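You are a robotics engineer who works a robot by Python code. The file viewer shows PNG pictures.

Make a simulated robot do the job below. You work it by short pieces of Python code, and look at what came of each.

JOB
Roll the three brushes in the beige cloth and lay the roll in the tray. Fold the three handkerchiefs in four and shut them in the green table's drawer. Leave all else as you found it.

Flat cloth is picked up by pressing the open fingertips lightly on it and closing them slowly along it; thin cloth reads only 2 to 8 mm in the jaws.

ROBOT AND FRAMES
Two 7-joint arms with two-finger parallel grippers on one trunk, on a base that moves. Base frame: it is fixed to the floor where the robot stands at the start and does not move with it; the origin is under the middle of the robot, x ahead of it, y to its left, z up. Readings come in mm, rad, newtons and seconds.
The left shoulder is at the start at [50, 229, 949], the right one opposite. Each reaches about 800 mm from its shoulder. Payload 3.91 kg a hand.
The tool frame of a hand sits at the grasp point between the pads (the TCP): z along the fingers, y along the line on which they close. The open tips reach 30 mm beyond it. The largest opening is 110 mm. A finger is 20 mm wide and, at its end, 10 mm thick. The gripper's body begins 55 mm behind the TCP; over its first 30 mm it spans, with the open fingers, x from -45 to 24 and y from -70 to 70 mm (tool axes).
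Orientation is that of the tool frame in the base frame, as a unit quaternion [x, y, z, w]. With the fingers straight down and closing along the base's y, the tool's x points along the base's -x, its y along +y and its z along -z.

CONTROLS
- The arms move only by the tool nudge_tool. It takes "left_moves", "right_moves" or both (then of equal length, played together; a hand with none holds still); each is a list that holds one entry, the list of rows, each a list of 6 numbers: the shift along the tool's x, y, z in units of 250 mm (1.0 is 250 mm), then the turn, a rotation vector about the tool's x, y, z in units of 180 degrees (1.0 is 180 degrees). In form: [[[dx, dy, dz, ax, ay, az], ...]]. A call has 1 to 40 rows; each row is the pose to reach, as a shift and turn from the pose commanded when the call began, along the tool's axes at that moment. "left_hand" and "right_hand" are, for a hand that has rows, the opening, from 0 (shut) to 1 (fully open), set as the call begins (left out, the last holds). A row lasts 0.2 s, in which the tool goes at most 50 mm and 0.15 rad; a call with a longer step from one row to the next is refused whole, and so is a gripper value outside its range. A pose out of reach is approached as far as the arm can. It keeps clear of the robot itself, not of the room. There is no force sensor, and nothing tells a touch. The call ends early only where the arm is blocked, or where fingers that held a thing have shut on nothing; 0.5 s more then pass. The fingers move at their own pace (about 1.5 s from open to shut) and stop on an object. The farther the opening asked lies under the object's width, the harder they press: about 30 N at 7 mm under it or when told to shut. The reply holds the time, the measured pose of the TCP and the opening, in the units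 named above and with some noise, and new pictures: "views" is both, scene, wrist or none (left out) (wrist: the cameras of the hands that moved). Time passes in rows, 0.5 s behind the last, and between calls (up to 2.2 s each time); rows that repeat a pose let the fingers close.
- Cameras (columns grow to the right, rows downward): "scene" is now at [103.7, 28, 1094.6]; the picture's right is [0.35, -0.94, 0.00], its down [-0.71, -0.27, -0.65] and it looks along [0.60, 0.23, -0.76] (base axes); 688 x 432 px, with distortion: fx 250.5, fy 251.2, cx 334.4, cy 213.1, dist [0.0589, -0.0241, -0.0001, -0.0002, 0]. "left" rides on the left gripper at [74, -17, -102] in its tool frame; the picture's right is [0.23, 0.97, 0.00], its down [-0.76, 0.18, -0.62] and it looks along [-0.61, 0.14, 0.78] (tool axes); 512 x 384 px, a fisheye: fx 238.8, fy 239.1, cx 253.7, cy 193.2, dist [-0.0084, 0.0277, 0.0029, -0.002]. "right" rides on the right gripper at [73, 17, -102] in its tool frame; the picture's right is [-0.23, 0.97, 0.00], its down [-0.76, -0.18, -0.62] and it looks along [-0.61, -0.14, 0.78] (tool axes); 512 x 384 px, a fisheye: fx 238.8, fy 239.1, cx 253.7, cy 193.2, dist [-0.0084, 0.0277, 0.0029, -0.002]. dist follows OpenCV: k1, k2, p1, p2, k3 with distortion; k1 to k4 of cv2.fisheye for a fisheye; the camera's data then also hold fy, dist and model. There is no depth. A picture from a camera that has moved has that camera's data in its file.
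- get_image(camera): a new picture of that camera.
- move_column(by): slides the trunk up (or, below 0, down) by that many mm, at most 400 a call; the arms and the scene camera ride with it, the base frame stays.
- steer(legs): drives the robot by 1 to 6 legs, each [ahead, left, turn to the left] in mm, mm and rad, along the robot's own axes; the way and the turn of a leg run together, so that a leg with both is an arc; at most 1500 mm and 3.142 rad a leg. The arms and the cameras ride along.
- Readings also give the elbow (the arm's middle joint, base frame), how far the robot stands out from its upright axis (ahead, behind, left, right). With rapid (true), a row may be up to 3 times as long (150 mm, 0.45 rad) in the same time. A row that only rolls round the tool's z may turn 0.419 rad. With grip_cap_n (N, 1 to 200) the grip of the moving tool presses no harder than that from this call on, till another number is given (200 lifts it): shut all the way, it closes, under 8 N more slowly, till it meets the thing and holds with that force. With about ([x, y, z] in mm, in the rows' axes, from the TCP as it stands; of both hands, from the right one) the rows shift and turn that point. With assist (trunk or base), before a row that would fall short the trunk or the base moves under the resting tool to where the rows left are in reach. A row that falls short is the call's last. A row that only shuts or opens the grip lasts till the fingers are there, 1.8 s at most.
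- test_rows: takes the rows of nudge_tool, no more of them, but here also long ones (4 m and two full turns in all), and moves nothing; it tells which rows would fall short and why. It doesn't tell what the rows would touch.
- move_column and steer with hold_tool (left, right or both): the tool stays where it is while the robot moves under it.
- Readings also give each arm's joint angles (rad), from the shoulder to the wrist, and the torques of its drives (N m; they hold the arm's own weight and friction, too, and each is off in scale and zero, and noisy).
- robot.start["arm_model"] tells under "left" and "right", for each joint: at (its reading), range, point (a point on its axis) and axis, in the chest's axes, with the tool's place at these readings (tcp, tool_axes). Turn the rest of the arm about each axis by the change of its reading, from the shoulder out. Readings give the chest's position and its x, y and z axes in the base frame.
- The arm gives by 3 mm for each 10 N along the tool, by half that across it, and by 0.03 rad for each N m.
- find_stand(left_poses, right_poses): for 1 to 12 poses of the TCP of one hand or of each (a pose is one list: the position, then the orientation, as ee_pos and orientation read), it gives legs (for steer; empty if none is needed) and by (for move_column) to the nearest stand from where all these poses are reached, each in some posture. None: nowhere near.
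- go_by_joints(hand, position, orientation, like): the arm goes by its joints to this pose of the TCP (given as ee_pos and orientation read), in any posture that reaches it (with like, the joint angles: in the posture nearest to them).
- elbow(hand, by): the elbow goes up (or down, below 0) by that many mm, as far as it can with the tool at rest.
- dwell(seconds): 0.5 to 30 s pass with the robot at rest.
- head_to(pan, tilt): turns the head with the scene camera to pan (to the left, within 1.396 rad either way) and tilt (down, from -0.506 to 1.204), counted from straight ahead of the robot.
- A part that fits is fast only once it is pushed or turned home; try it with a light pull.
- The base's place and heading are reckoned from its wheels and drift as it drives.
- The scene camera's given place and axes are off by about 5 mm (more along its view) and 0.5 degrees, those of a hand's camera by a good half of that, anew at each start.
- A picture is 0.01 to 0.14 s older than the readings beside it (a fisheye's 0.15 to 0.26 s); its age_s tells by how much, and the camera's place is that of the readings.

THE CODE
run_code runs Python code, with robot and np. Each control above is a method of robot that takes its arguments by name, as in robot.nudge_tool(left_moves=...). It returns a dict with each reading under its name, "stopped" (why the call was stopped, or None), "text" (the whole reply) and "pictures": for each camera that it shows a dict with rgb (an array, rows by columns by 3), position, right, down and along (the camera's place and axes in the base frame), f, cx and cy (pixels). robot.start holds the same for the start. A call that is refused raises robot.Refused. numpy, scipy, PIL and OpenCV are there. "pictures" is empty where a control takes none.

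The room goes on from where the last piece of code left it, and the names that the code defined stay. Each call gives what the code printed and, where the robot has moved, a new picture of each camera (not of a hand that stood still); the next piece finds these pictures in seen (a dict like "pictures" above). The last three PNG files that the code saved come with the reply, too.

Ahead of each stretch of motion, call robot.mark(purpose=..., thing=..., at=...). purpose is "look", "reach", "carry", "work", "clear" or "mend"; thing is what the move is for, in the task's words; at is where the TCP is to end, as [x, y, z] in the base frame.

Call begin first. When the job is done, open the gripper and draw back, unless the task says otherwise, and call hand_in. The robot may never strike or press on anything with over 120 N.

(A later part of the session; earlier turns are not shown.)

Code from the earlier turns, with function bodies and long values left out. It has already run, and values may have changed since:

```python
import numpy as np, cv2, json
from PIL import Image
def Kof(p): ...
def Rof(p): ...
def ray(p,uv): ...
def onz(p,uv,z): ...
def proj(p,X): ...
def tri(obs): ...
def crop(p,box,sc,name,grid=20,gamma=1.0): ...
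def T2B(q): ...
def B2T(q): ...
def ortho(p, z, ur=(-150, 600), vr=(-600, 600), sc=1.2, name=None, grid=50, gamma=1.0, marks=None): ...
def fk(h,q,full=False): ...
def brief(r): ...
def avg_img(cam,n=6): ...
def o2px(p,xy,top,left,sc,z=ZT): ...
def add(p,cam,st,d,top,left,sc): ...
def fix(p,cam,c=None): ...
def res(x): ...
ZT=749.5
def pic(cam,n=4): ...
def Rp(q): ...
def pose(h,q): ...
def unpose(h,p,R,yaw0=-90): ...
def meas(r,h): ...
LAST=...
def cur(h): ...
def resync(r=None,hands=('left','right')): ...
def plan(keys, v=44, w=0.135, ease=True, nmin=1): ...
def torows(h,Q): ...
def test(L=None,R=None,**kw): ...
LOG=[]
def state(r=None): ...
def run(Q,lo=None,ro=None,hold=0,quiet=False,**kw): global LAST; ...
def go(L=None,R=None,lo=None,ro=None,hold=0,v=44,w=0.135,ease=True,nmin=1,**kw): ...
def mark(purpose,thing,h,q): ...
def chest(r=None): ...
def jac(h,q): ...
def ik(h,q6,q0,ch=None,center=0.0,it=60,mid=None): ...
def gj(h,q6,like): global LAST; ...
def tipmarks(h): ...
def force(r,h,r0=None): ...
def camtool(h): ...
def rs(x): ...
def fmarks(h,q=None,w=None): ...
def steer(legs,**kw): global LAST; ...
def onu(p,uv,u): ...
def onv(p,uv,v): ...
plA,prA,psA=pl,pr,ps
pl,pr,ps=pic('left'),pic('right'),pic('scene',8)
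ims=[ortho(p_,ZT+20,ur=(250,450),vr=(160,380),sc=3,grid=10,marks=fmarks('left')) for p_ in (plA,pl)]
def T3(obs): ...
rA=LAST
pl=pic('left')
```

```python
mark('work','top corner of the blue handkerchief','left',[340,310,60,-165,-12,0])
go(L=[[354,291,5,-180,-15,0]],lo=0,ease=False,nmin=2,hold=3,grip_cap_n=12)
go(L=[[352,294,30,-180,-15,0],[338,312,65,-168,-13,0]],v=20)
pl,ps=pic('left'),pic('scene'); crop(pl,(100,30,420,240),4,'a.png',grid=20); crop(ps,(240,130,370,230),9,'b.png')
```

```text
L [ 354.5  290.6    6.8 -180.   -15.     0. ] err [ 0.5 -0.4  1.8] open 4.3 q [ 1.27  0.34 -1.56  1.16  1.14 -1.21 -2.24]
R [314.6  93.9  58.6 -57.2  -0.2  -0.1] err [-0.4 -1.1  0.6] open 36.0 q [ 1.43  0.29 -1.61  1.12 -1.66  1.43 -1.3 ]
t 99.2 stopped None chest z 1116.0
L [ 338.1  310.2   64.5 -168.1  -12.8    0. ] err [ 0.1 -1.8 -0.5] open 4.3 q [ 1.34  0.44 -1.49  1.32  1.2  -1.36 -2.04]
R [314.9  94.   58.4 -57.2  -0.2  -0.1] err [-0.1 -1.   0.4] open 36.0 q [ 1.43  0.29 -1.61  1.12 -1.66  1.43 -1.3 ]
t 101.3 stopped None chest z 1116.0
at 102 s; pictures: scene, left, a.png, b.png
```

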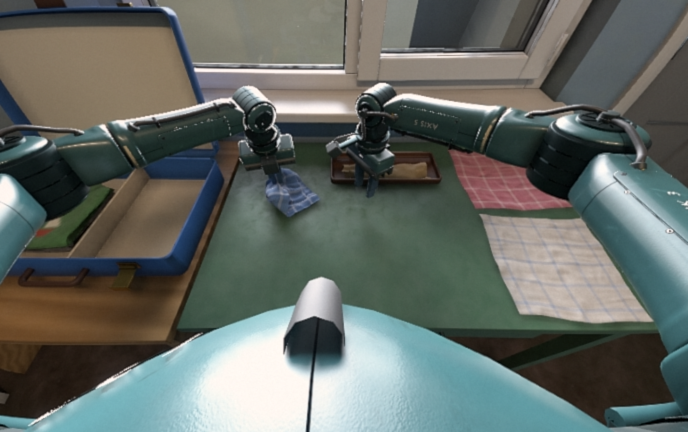

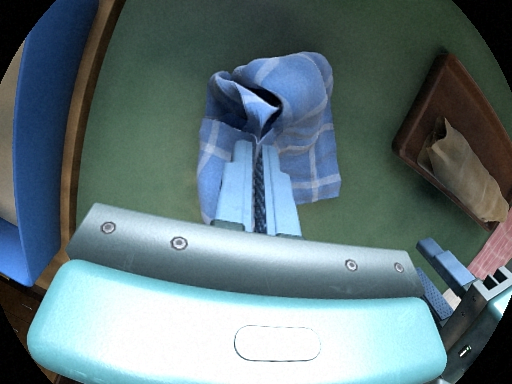

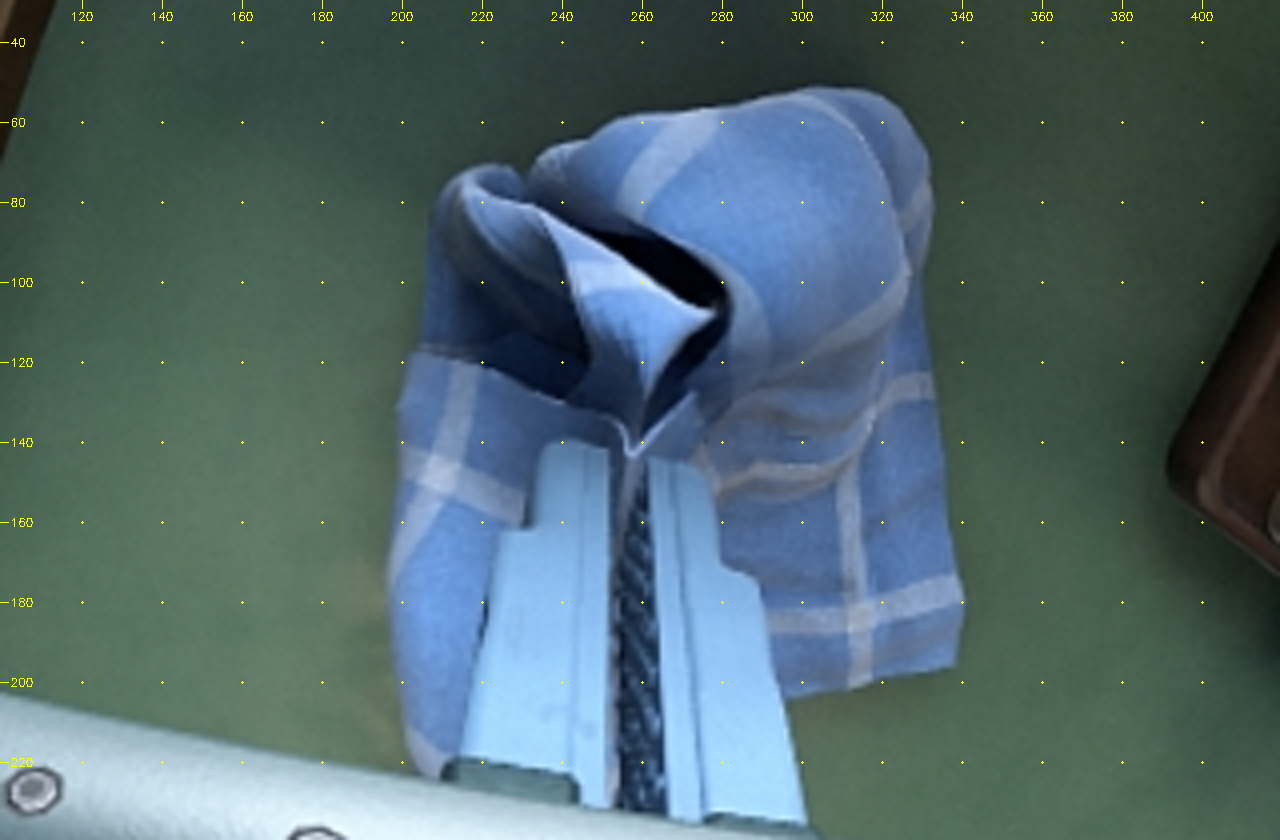

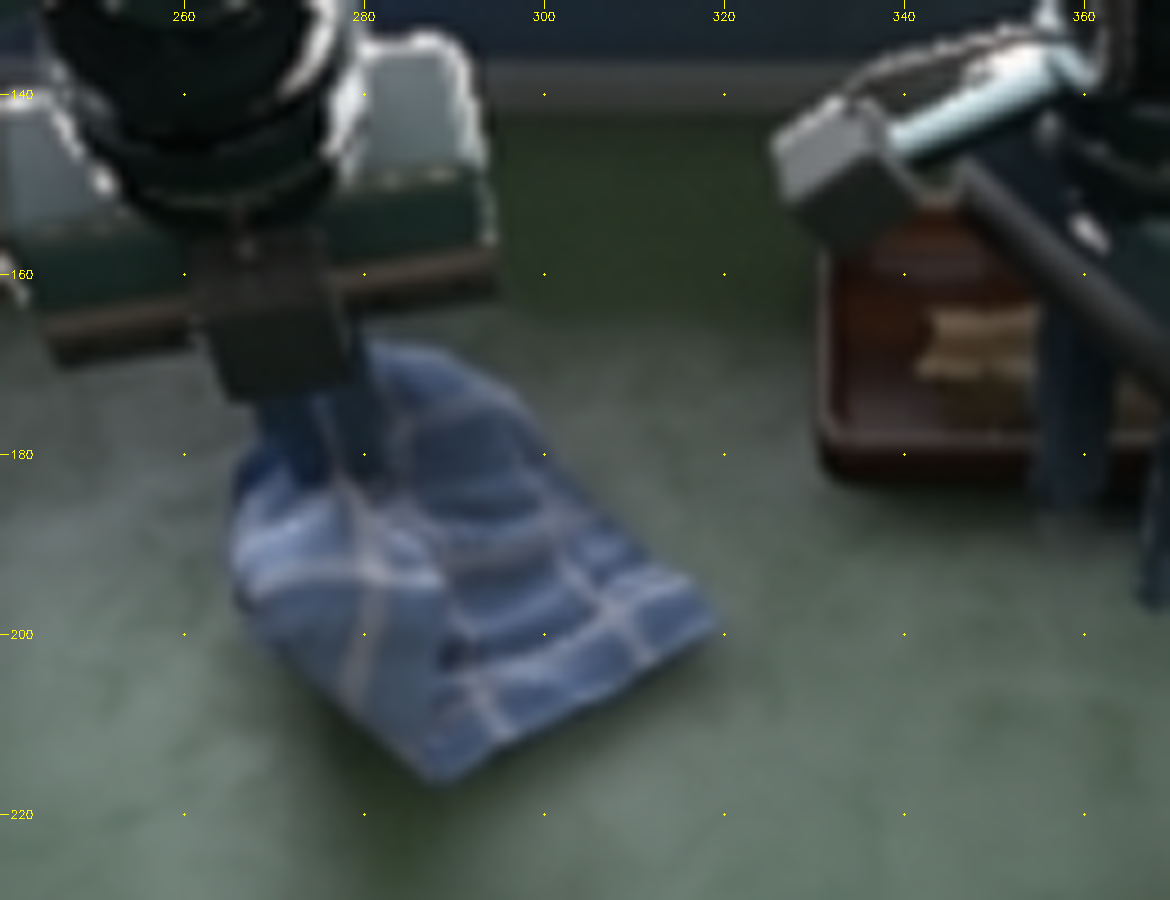

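```python
mark('reach','free corner of the blue handkerchief','right',[322,235,35,-90,0,-25])
go(L=[[330,322,58,-130,-8,6],[322,338,48,-95,-3,14]],R=[[318,140,55,-70,0,-12],[320,225,38,-90,0,-25]],ro=44)
pl,pr,ps=pic('left'),pic('right'),pic('scene'); crop(ps,(240,130,370,230),9,'b.png')
ortho(pr,ZT+3,ur=(230,420),vr=(170,380),sc=4,grid=10,marks=fmarks('right'),name='a.png');
```

```text
L [321.7 337.4  47.9 -95.1  -3.1  14.2] err [-0.3 -0.6 -0.1] open 4.3 q [ 1.19  0.54 -1.26  1.24  1.4  -1.37 -1.04]
R [319.9 224.7  38.9 -89.7   0.2 -25.1] err [-0.1 -0.3  0.9] open 43.9 q [ 1.27  0.13 -1.44  0.93 -1.53  1.16 -0.87]
t 104.6 stopped None chest z 1116.6
at 105 s; pictures: scene, right, left, b.png, a.png
```

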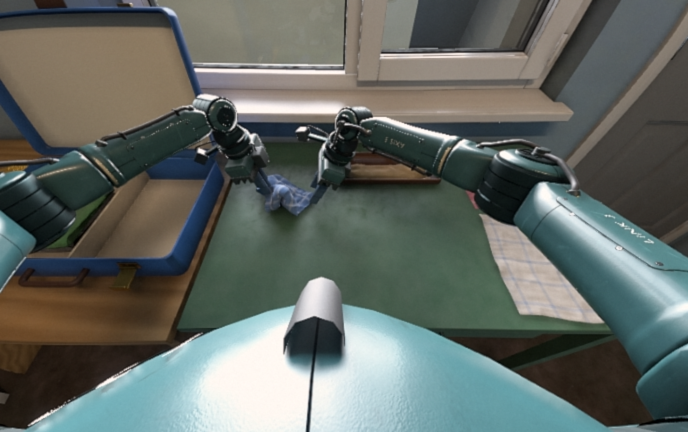

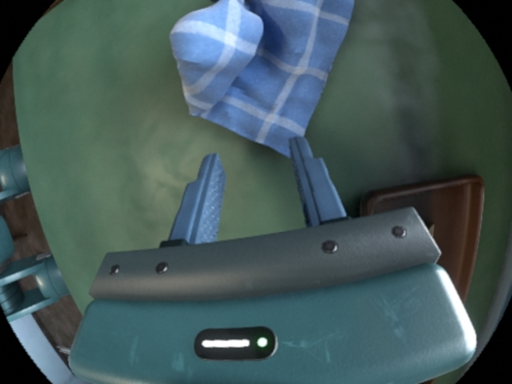

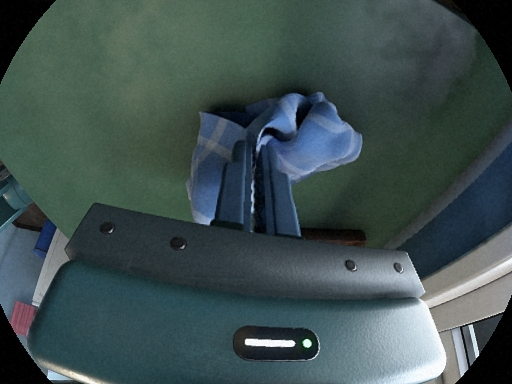

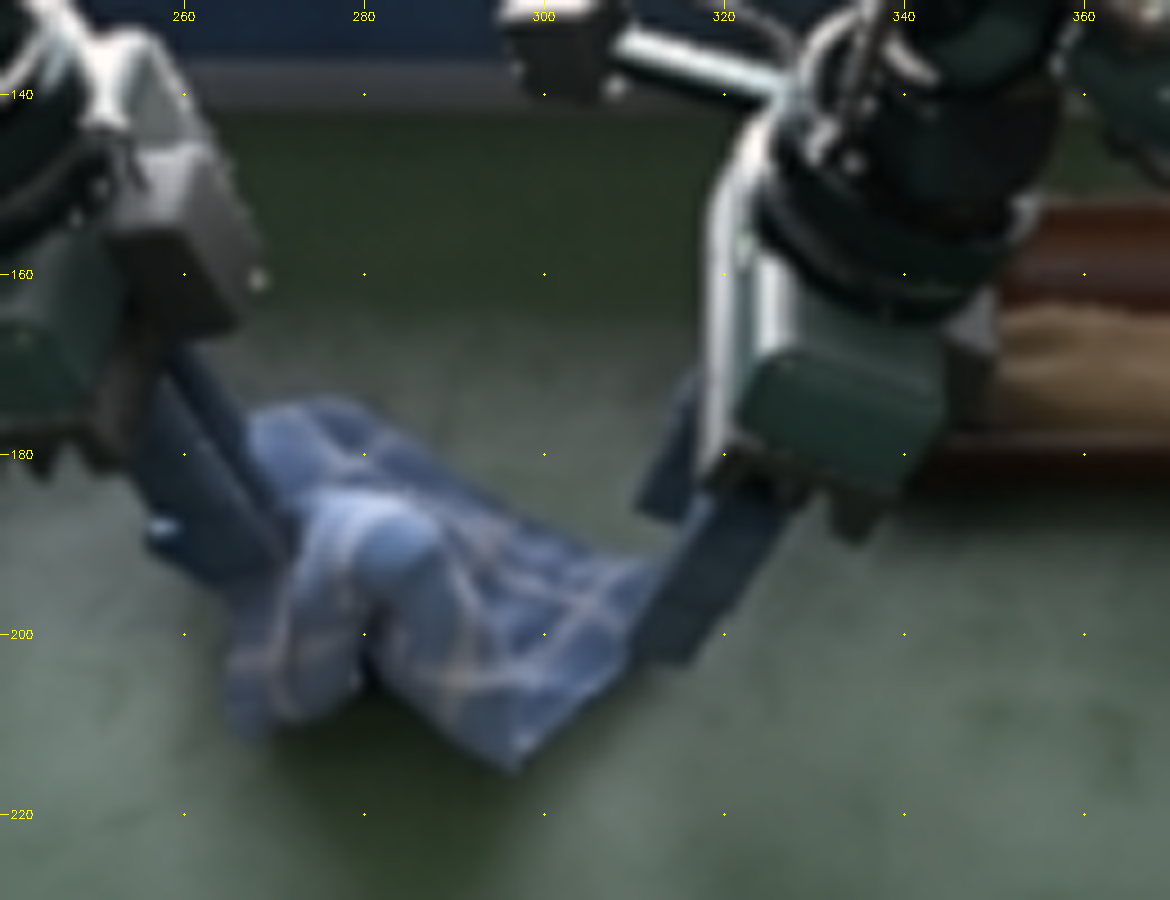

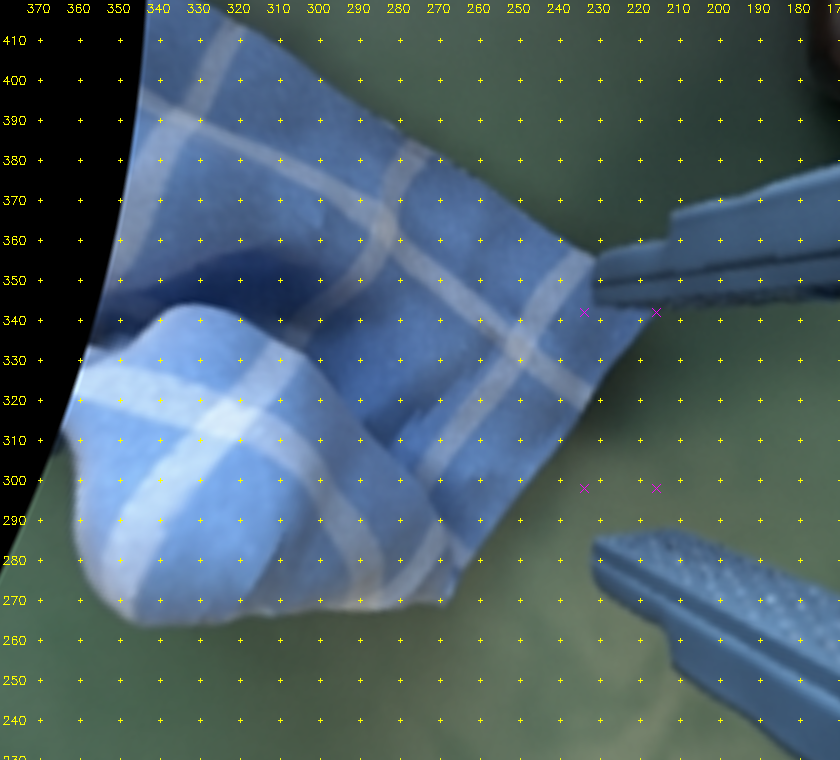

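```python
rA=LAST
mark('reach','free corner of the blue handkerchief','right',[336,246,3,-90,0,-25])
go(R=[[334,243,22,-90,0,-25],[336,246,3,-90,0,-25]],v=18)
e=(unpose('right',*meas(LAST,'right'))-cur('right'))[2]; print(force(LAST,'right',rA))
if e>1.3:
    mark('work','free corner of the blue handkerchief','right',[336,246,3,-90,0,-25])
    go(R=[cur('right')],ro=0,ease=False,hold=0,grip_cap_n=30)
pr=pic('right'); crop(pr,(130,30,400,240),4,'a.png')
```

```text
L [321.9 337.1  48.3 -95.3  -3.1  14. ] err [-0.1 -0.9  0.3] open 4.3 q [ 1.19  0.54 -1.26  1.24  1.4  -1.37 -1.04]
R [336.  245.9   4.1 -89.6   0.3 -25.1] err [ 0.  -0.1  1.1] open 43.9 q [ 1.23 -0.04 -1.43  0.62 -1.51  1.14 -1.03]
t 105.9 stopped None chest z 1116.6
[ 1.076 -0.127  0.432]
at 106 s; pictures: scene, right, a.png
```

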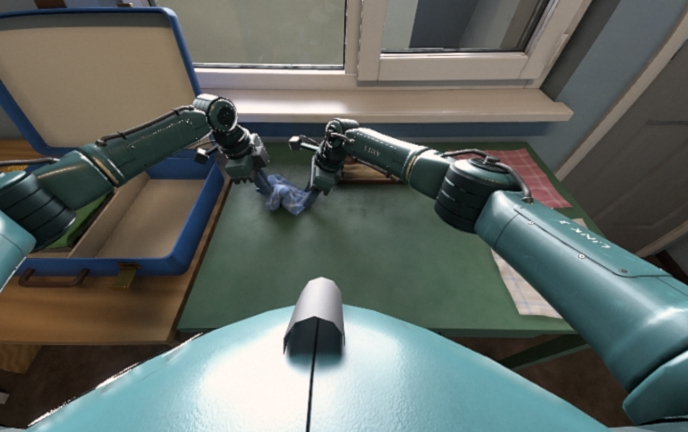

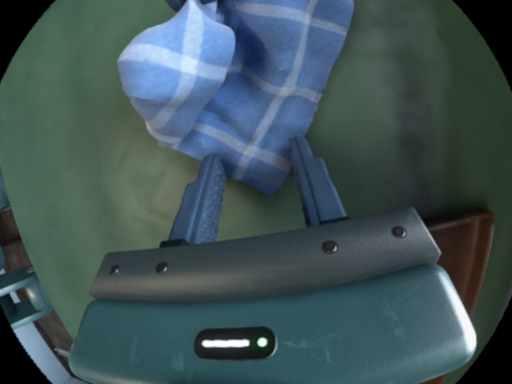

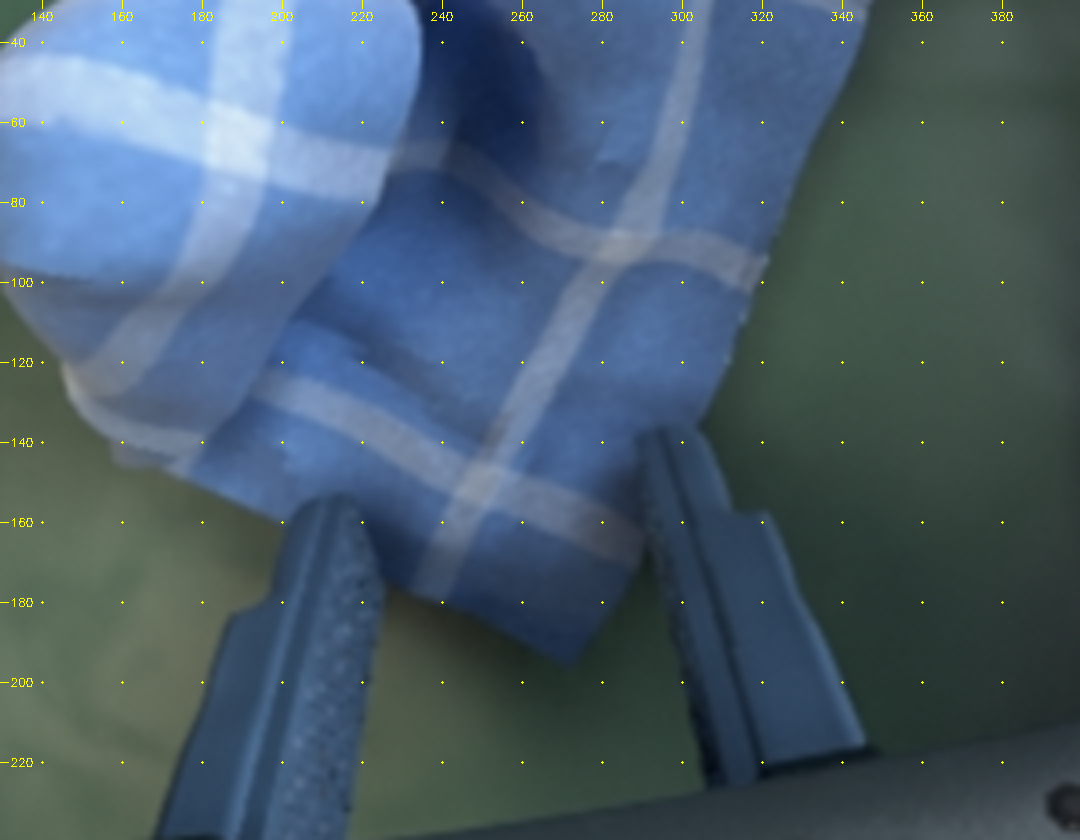

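```python
state(); print(len(LOG), cur('left'), cur('right'))
p_=robot.get_image(camera='right'); print(p_['text'][:300])
```

```text
L [321.9 337.1  48.3 -95.3  -3.1  14. ] err [-0.1 -0.9  0.3] open 4.3 q [ 1.19  0.54 -1.26  1.24  1.4  -1.37 -1.04]
R [336.  245.9   4.1 -89.6   0.3 -25.1] err [ 0.  -0.1  1.1] open 43.9 q [ 1.23 -0.04 -1.43  0.62 -1.51  1.14 -1.03]
t 105.9 stopped None chest z 1116.6
51 [322. 338.  48. -95.  -3.  14.] [336. 246.   3. -90.   0. -25.]
taken
at 106 s; pictures: none, as the robot has not moved
```

```python
mark('work','free corner of the blue handkerchief','right',[336,246,0,-90,0,-25])
go(R=[[336,246,0,-90,0,-25]],ease=False,quiet=True)
print(force(LAST,'right',rA),(unpose('right',*meas(LAST,'right'))-cur('right'))[2])
go(R=[cur('right')],ro=0,ease=False,grip_cap_n=30)
pr=pic('right'); crop(pr,(130,0,400,240),4,'a.png')
```

```text
[-2.646 -2.608  6.458] 3.7607855126386767
L [321.8 337.2  48.2 -95.3  -3.1  14. ] err [-0.2 -0.8  0.2] open 4.3 q [ 1.19  0.54 -1.26  1.24  1.4  -1.37 -1.04]
R [336.2 245.5   3.6 -90.1  -0.3 -25.4] err [ 0.2 -0.5  3.6] open 2.0 q [ 1.23 -0.03 -1.43  0.63 -1.52  1.12 -1.02]
t 108.2 stopped None chest z 1116.6
at 108 s; pictures: scene, right, a.png
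```

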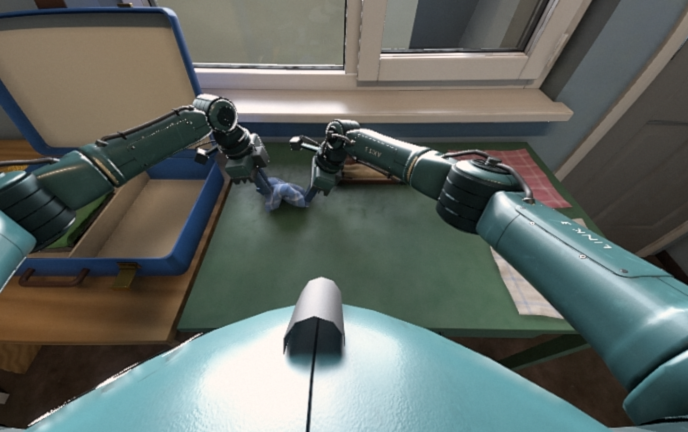

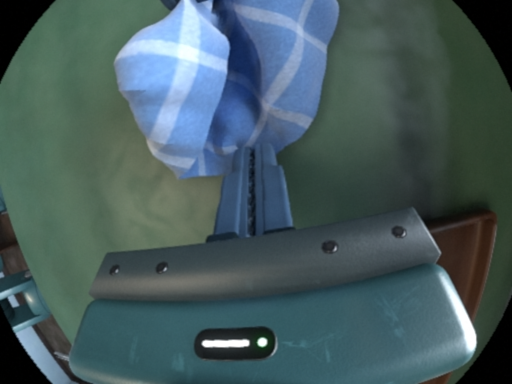

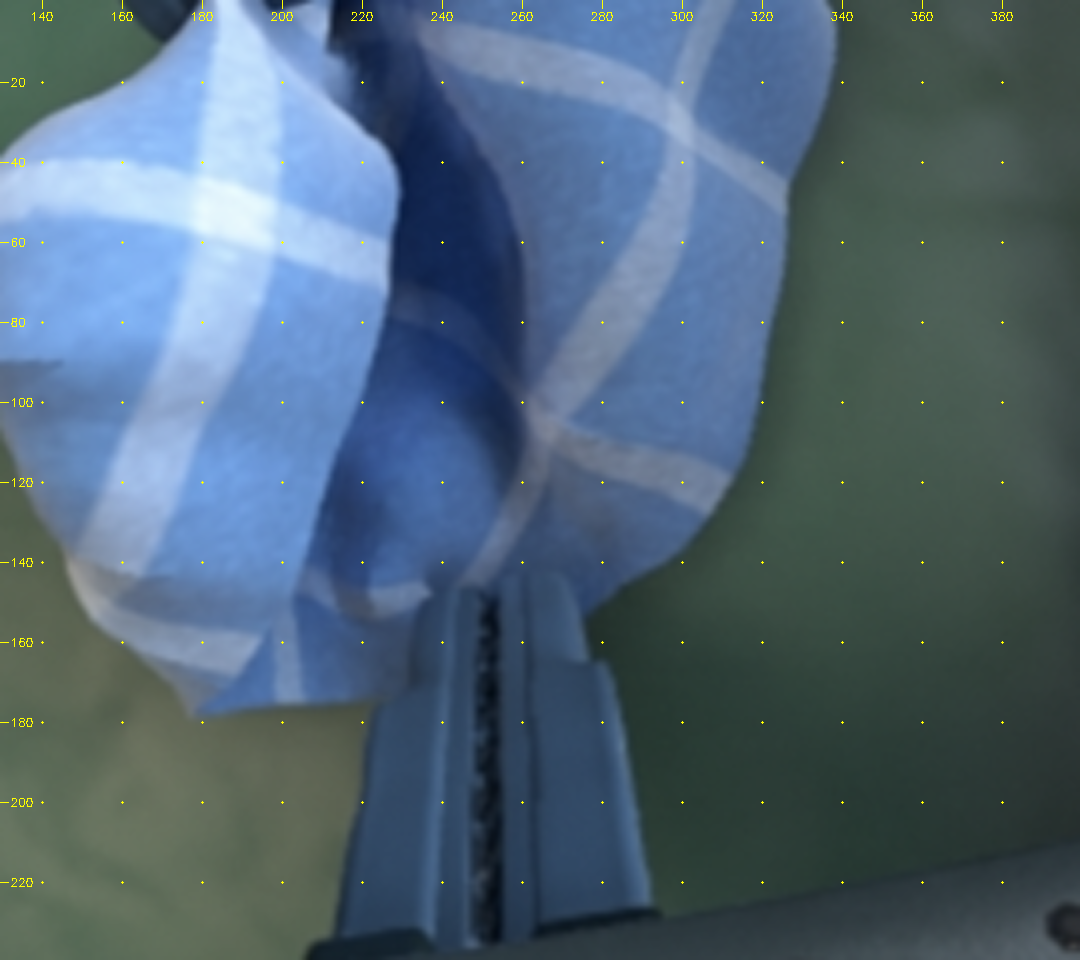

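```python
mark('work','spreading the blue handkerchief','left',[280,315,210,-90,0,5])
go(L=[[320,336,56,-94,-3,13]],ease=False,grip_cap_n=4,quiet=True)
go(L=[[305,325,130,-92,-2,9],[280,315,210,-90,0,5]],R=[[315,200,110,-90,0,-18],[280,150,210,-90,0,-12]],v=30)
print(force(LAST,'left',LOG[-2]))
pl,pr,ps=pic('left'),pic('right'),pic('scene'); crop(ps,(210,80,410,240),6,'b.png'); crop(pl,(130,40,400,240),4,'a.png')
```

```text
L [279.1 312.8 209.5 -90.3   0.2   5.2] err [-0.9 -2.2 -0.5] open 4.6 q [ 1.48  0.5  -1.24  1.42  1.51 -1.77 -0.67]
R [279.6 149.1 210.8 -90.3  -0.1 -12.5] err [-0.4 -0.9  0.8] open 1.7 q [ 1.61  0.35 -1.45  1.34 -1.44  1.53 -0.57]
t 111.4 stopped None chest z 1117.3
[-1.668 -2.393  0.383]
at 112 s; pictures: scene, right, left, b.png, a.png
```

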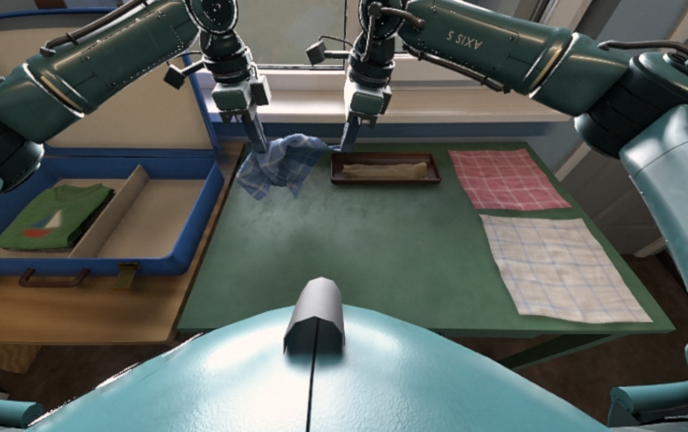

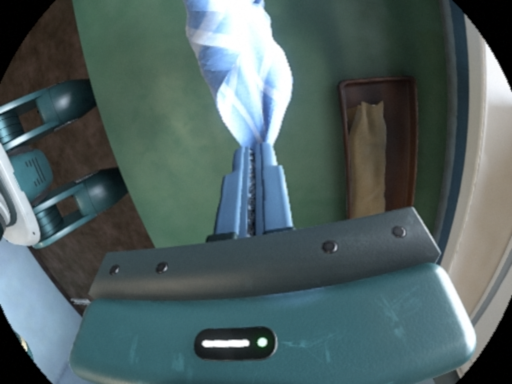

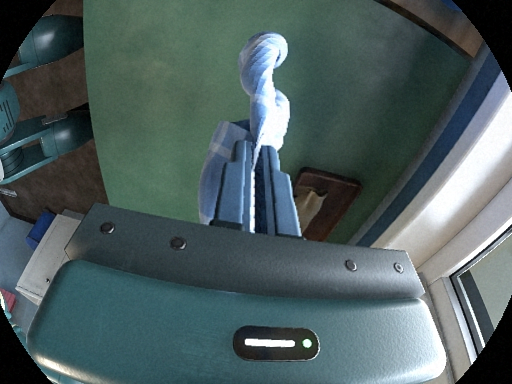

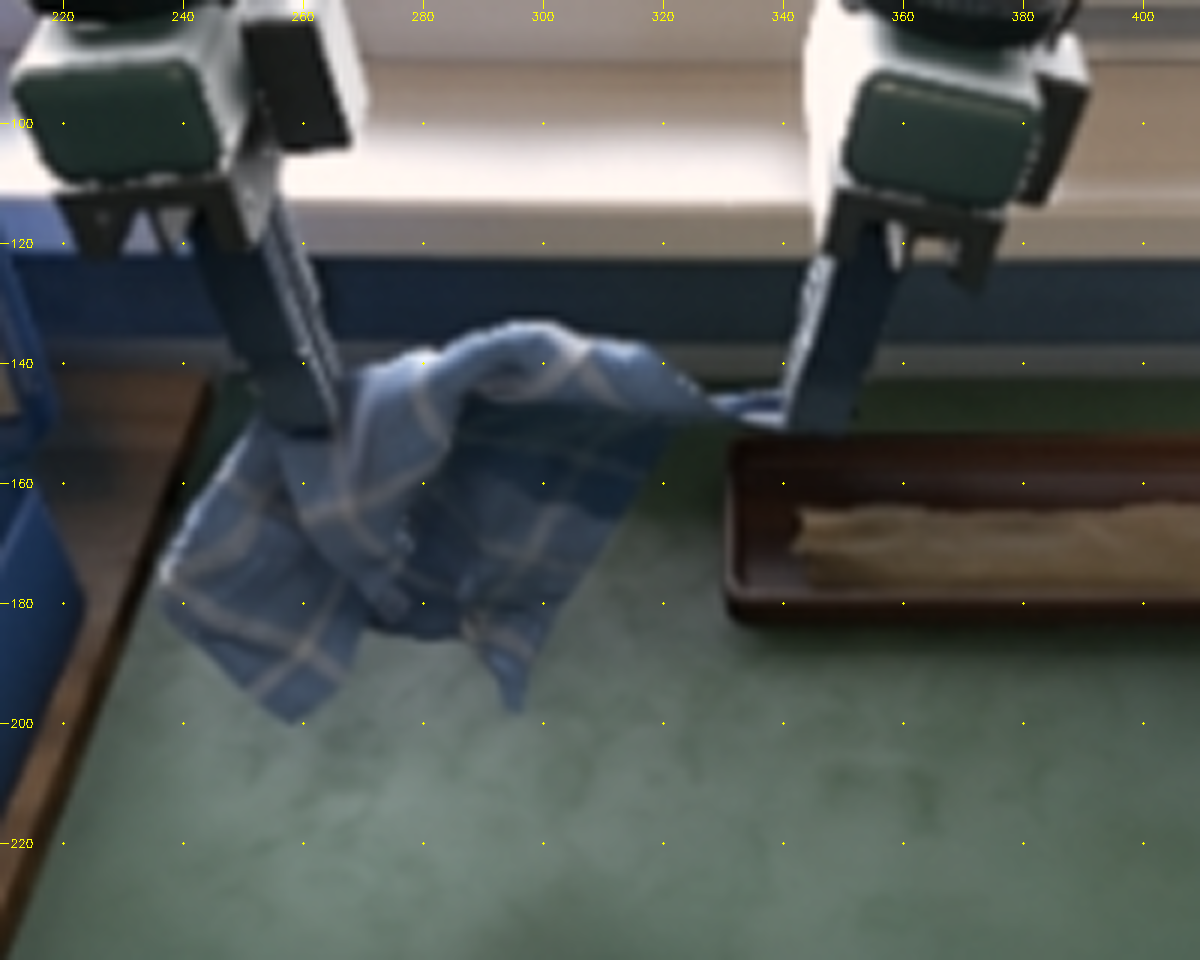

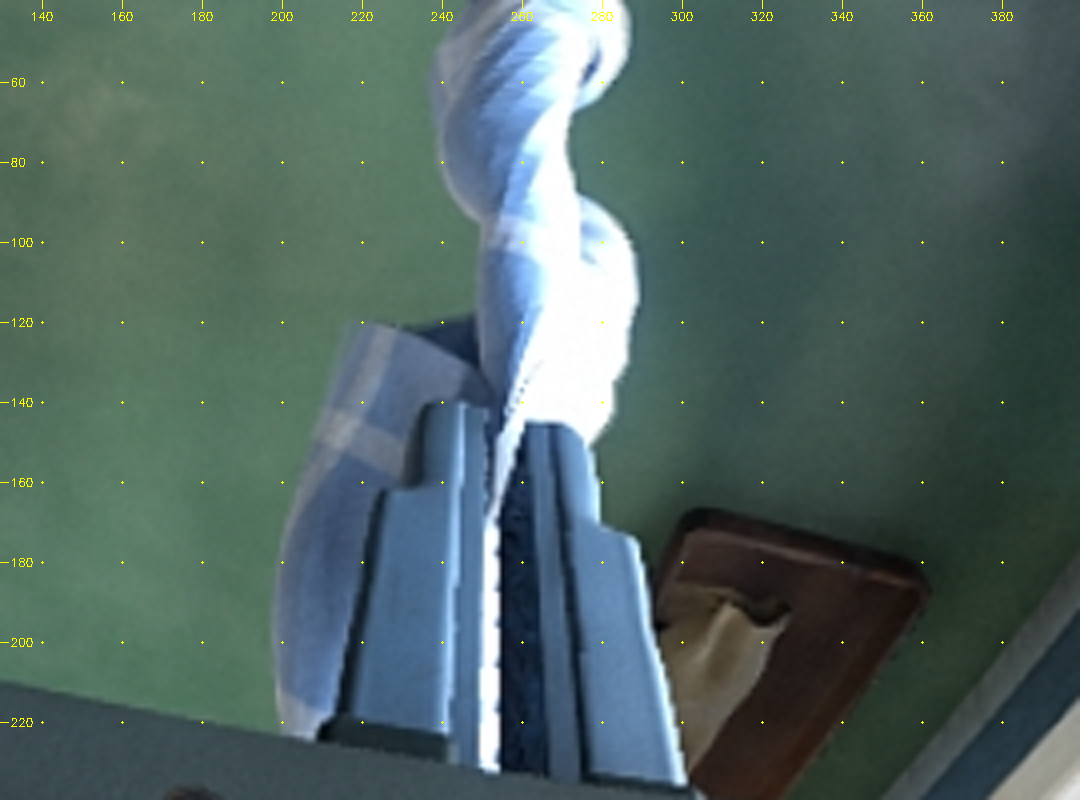

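```python
rA=LAST
go(L=[[280,322,216,-90,0,5]],R=[[280,126,216,-90,0,-10]],v=8)
print(force(LAST,'left',rA),force(LAST,'right',rA))
pl,pr,ps=pic('left'),pic('right'),pic('scene'); crop(ps,(210,80,410,240),6,'b.png'); crop(pl,(130,40,400,240),4,'a.png')
```

```text
STOPPED stopped in row 5 (left hand): the held thing left the tool; the commanded pose is now the measured one
L [279.4 321.6 216.1 -90.1   0.3   5.1] err [0. 0. 0.] open 0.0 q [ 1.49  0.52 -1.24  1.42  1.52 -1.78 -0.69]
R [279.5 124.3 216.4 -90.2  -0.1  -9.9] err [0. 0. 0.] open 1.7 q [ 1.64  0.39 -1.45  1.36 -1.44  1.58 -0.59]
t 113.6 stopped stopped in row 5 (left hand): the held thing left the tool; the commanded pose is now the measured one chest z 1117.3
Traceback (most recent call last):
  File "code57", line 3, in <module>
    go(L=[[280,322,216,-90,0,5]],R=[[280,126,216,-90,0,-10]],v=8)
    ~~^^^^^^^^^^^^^^^^^^^^^^^^^^^^^^^^^^^^^^^^^^^^^^^^^^^^^^^^^^^
  File "code8", line 79, in go
    return run(plan(keys,v,w,ease,nmin),lo,ro,hold,**kw)
  File "code8", line 74, in run
    print('STOPPED',r['stopped']); resync(r,Q.keys()); state(); raise RuntimeError('stopped')
                                                                ^^^^^^^^^^^^^^^^^^^^^^^^^^^^^
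RuntimeError: stopped
at 114 s; pictures: scene, right, left
```

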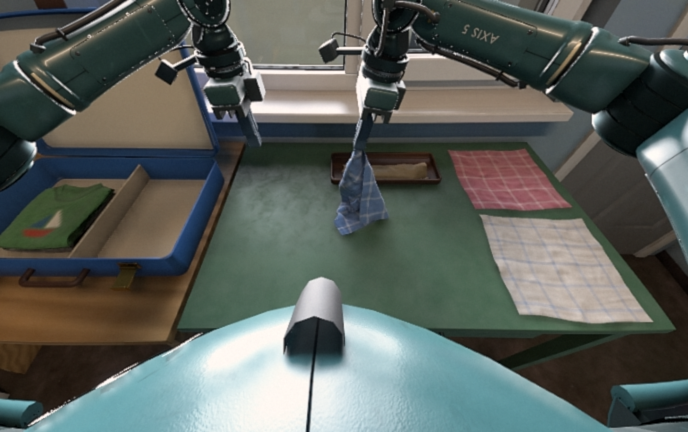

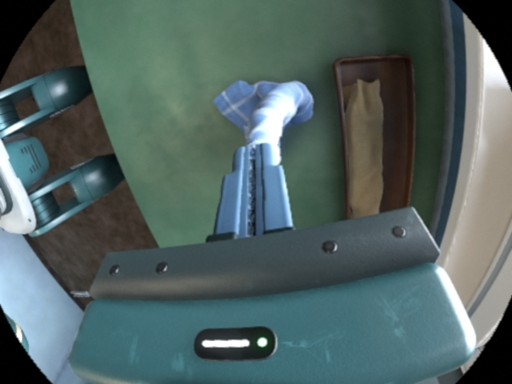

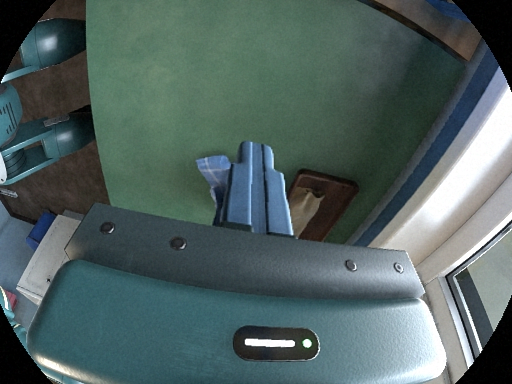

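```python
pl,pr,ps=pic('left',6),pic('right',6),pic('scene',10); crop(ps,(315,140,410,250),9,'b.png',grid=10,gamma=.8); crop(pr,(195,60,335,160),9,'a.png',grid=10); crop(pl,(175,130,275,230),8,'c.png',grid=10)
```

```text
at 115 s; pictures: b.png, a.png, c.png
```

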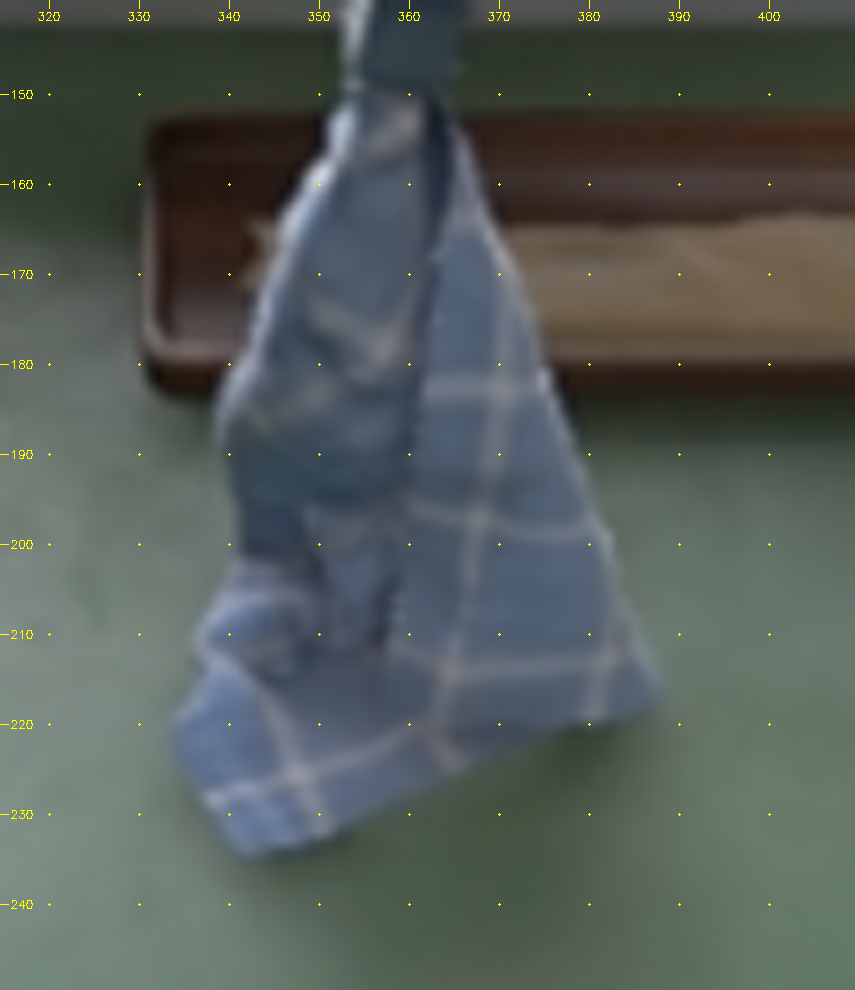

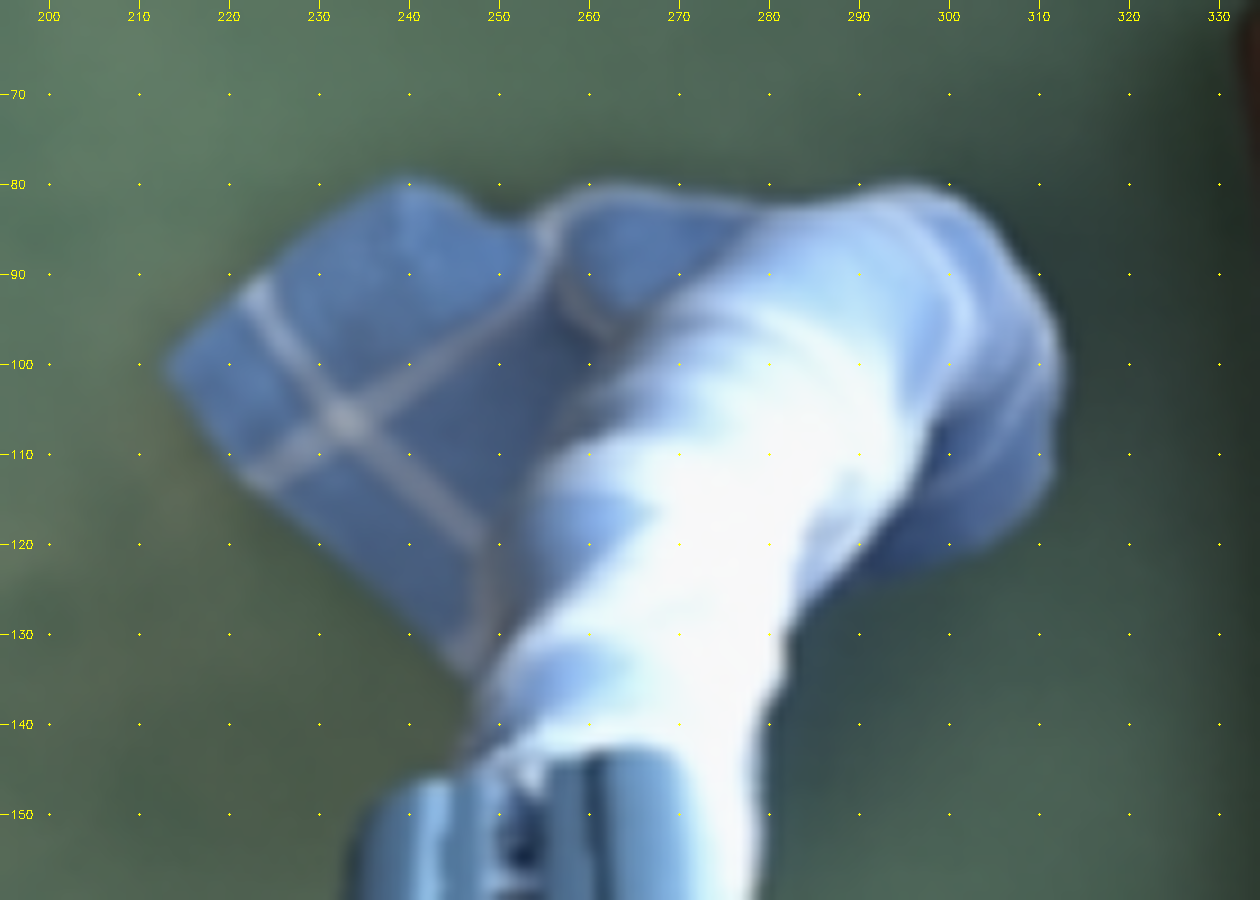

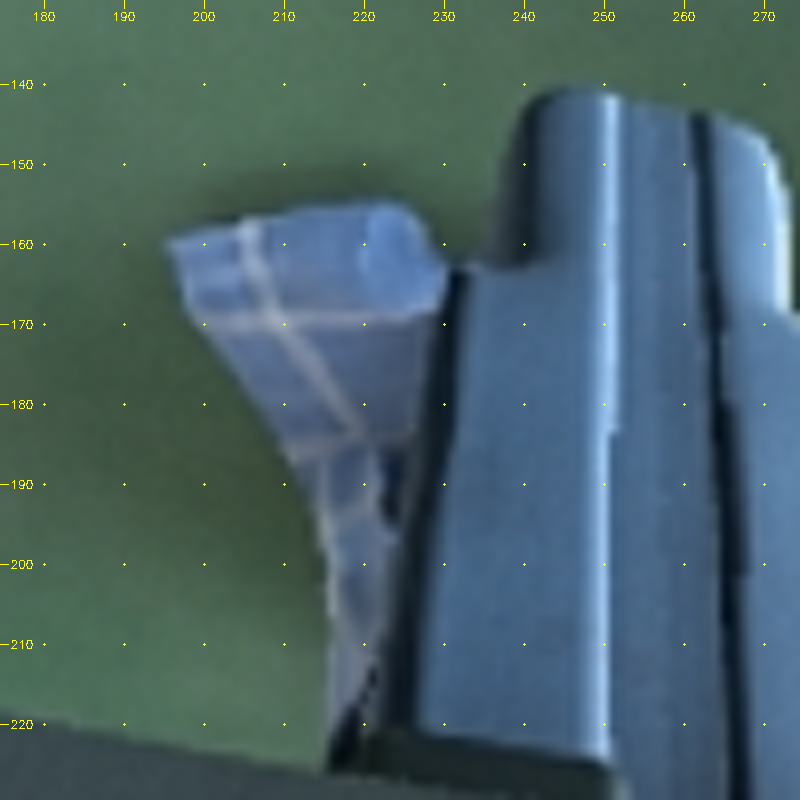

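```python
print(onu(ps,(388,217),285),B2T(onz(ps,(388,217),ZT+2)),B2T(onz(ps,(342,234),ZT+2)))
Rq=[[195,108,213,-90,0,-8],[115,80,160,-90,0,-4],[62,50,75,-90,0,0],[50,40,28,-90,0,0]]
Lq=[[280,312,205,-85,0,7],[280,270,170,-72,0,10],[272,195,115,-58,0,13],[262,130,70,-45,0,15]]
test(L=Lq,R=Rq)
```

```text
[285.     27.888 -17.195] [269.578  33.324 751.5  ] [216.155 154.605 751.5  ]
10 rows: every row is in reach
at 115 s; pictures: scene
```

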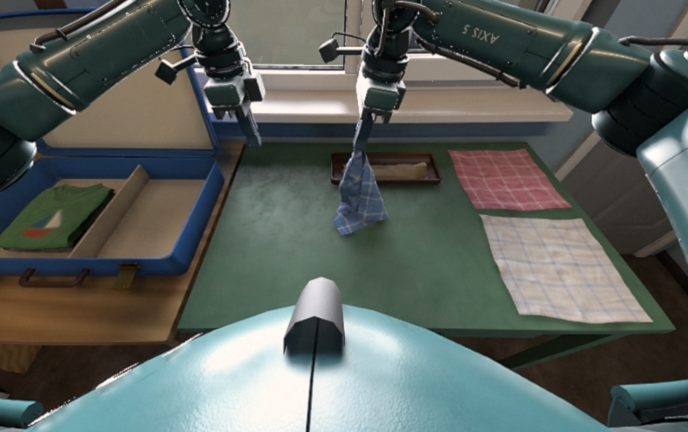

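```python
Rq=[[190,118,212,-90,0,-8],[105,108,160,-90,0,-4],[52,100,72,-90,0,0],[42,98,28,-90,0,0]]
Lq=[[280,312,205,-85,0,7],[280,265,170,-72,0,11],[270,165,115,-58,0,16],[255,75,70,-45,0,18]]
test(L=Lq,R=Rq)
mark('mend','blue handkerchief, laying out its second corner','right',Rq[-1])
go(L=Lq,R=Rq,lo=44,v=36)
pl,pr,ps=pic('left'),pic('right'),pic('scene',6); crop(pl,(60,0,420,240),4,'b.png')
ortho(pl,ZT+3,ur=(80,350),vr=(-20,260),sc=3.5,grid=10,name='a.png');
```

```text
11 rows: every row is in reach
L [255.9  75.3  70.5 -45.   -0.   18. ] err [0.9 0.3 0.5] open 44.2 q [ 1.22  0.02 -1.32  1.14  1.3  -1.36  0.27]
R [ 41.9  98.   27.9 -90.1  -0.1  -0.1] err [-0.1 -0.  -0.1] open 1.7 q [ 1.35  0.57 -1.8   2.23 -1.94  1.42  0.15]
t 118.4 stopped None chest z 1116.6
at 118 s; pictures: scene, right, left, b.png, a.png
```

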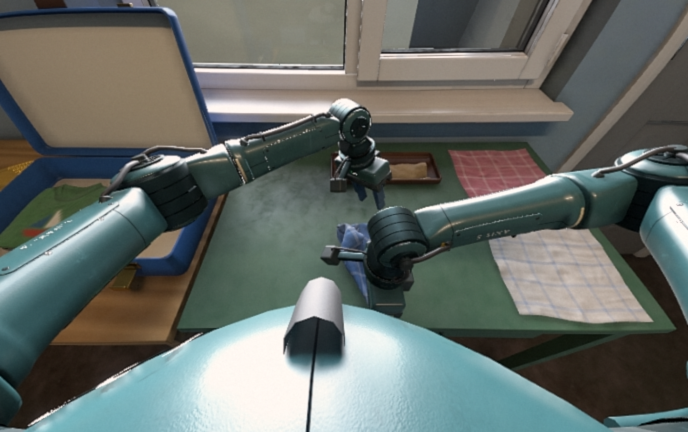

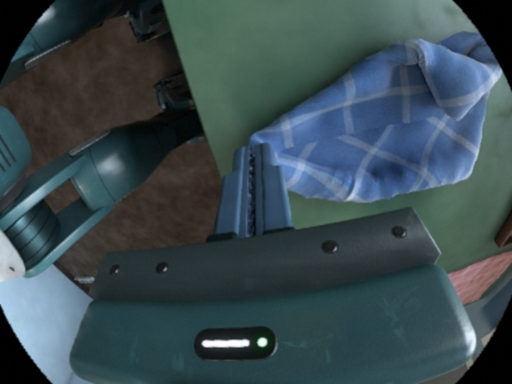

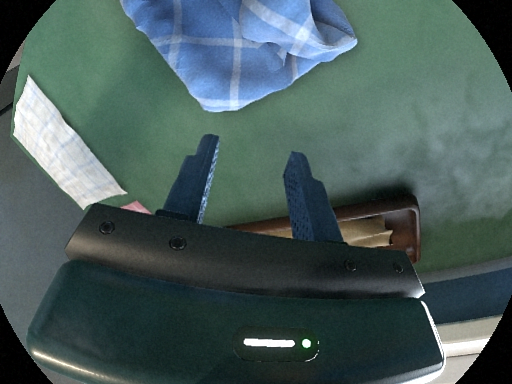

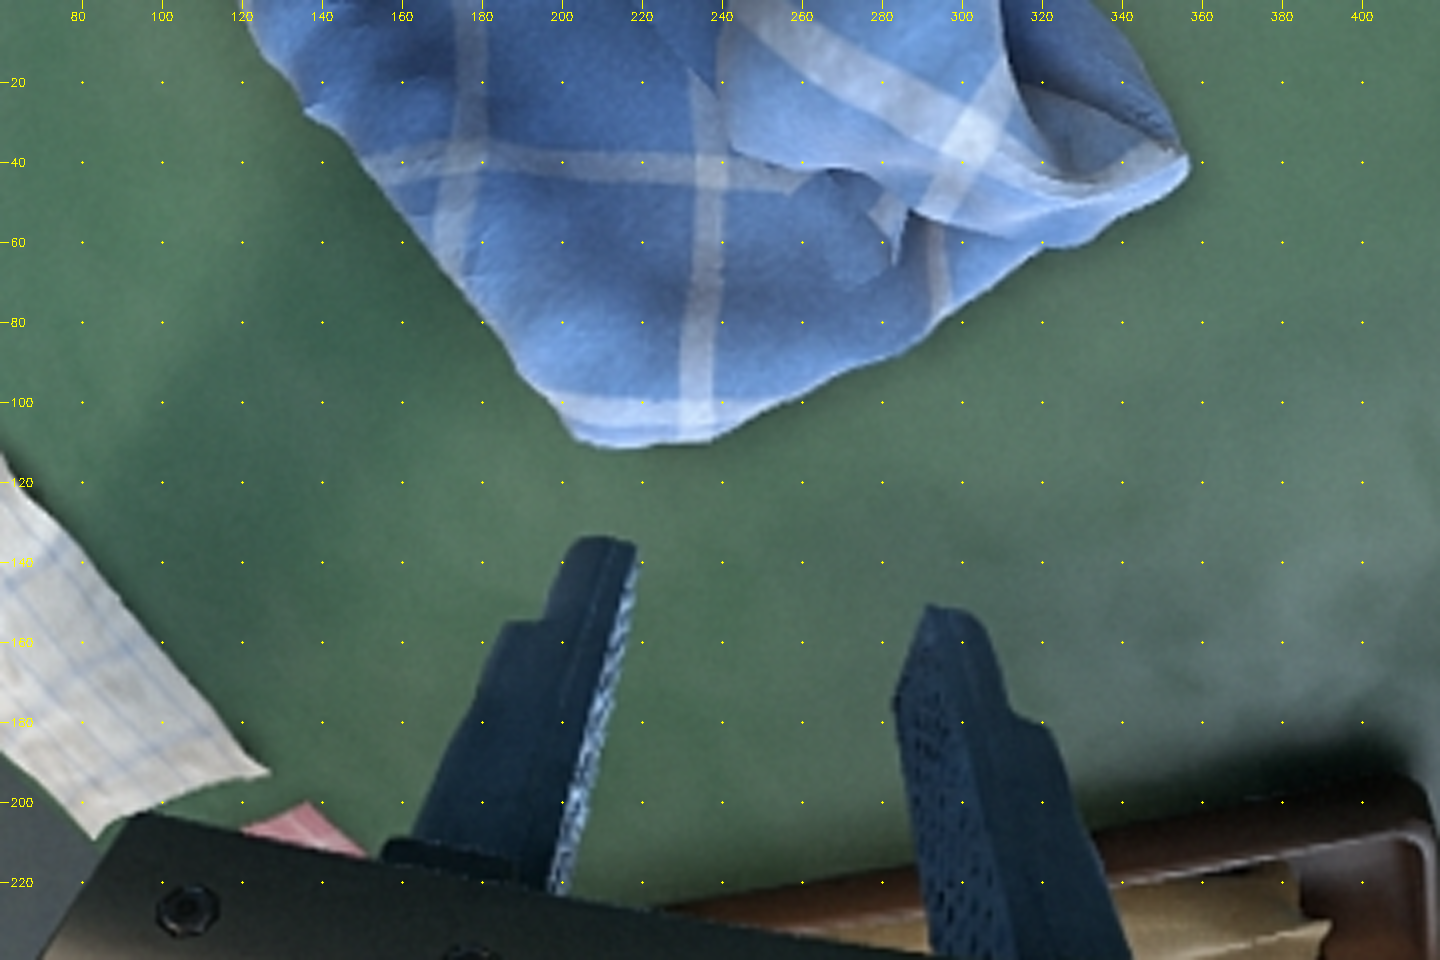

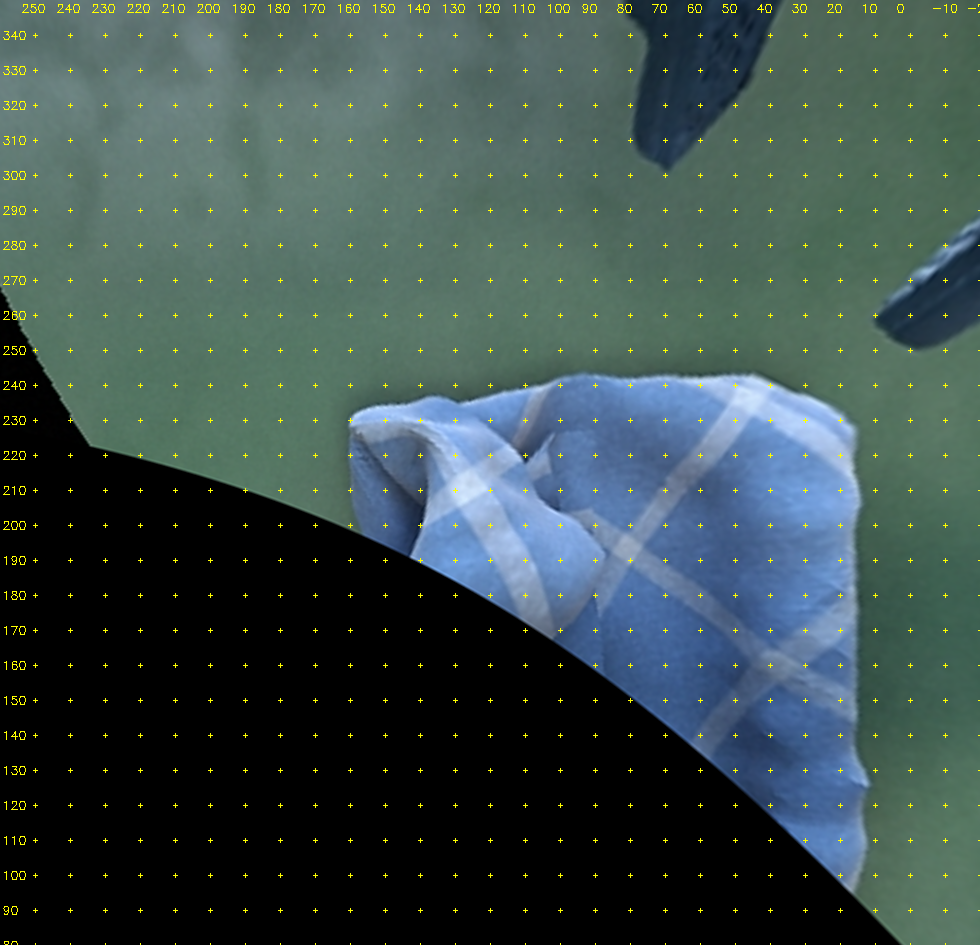

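```python
crop(pr,(240,10,512,215),5,'b.png')
a=ortho(pr,ZT+10,ur=(10,290),vr=(-10,210),sc=3.2,grid=20); c=ortho(ps,ZT+10,ur=(10,290),vr=(-10,210),sc=3.2,grid=20)
Image.fromarray(np.hstack([a,c])).save('a.png'); crop(pl,(210,0,370,100),9,'c.png',grid=10)
```

```text
at 118 s; pictures: b.png, a.png, c.png
```

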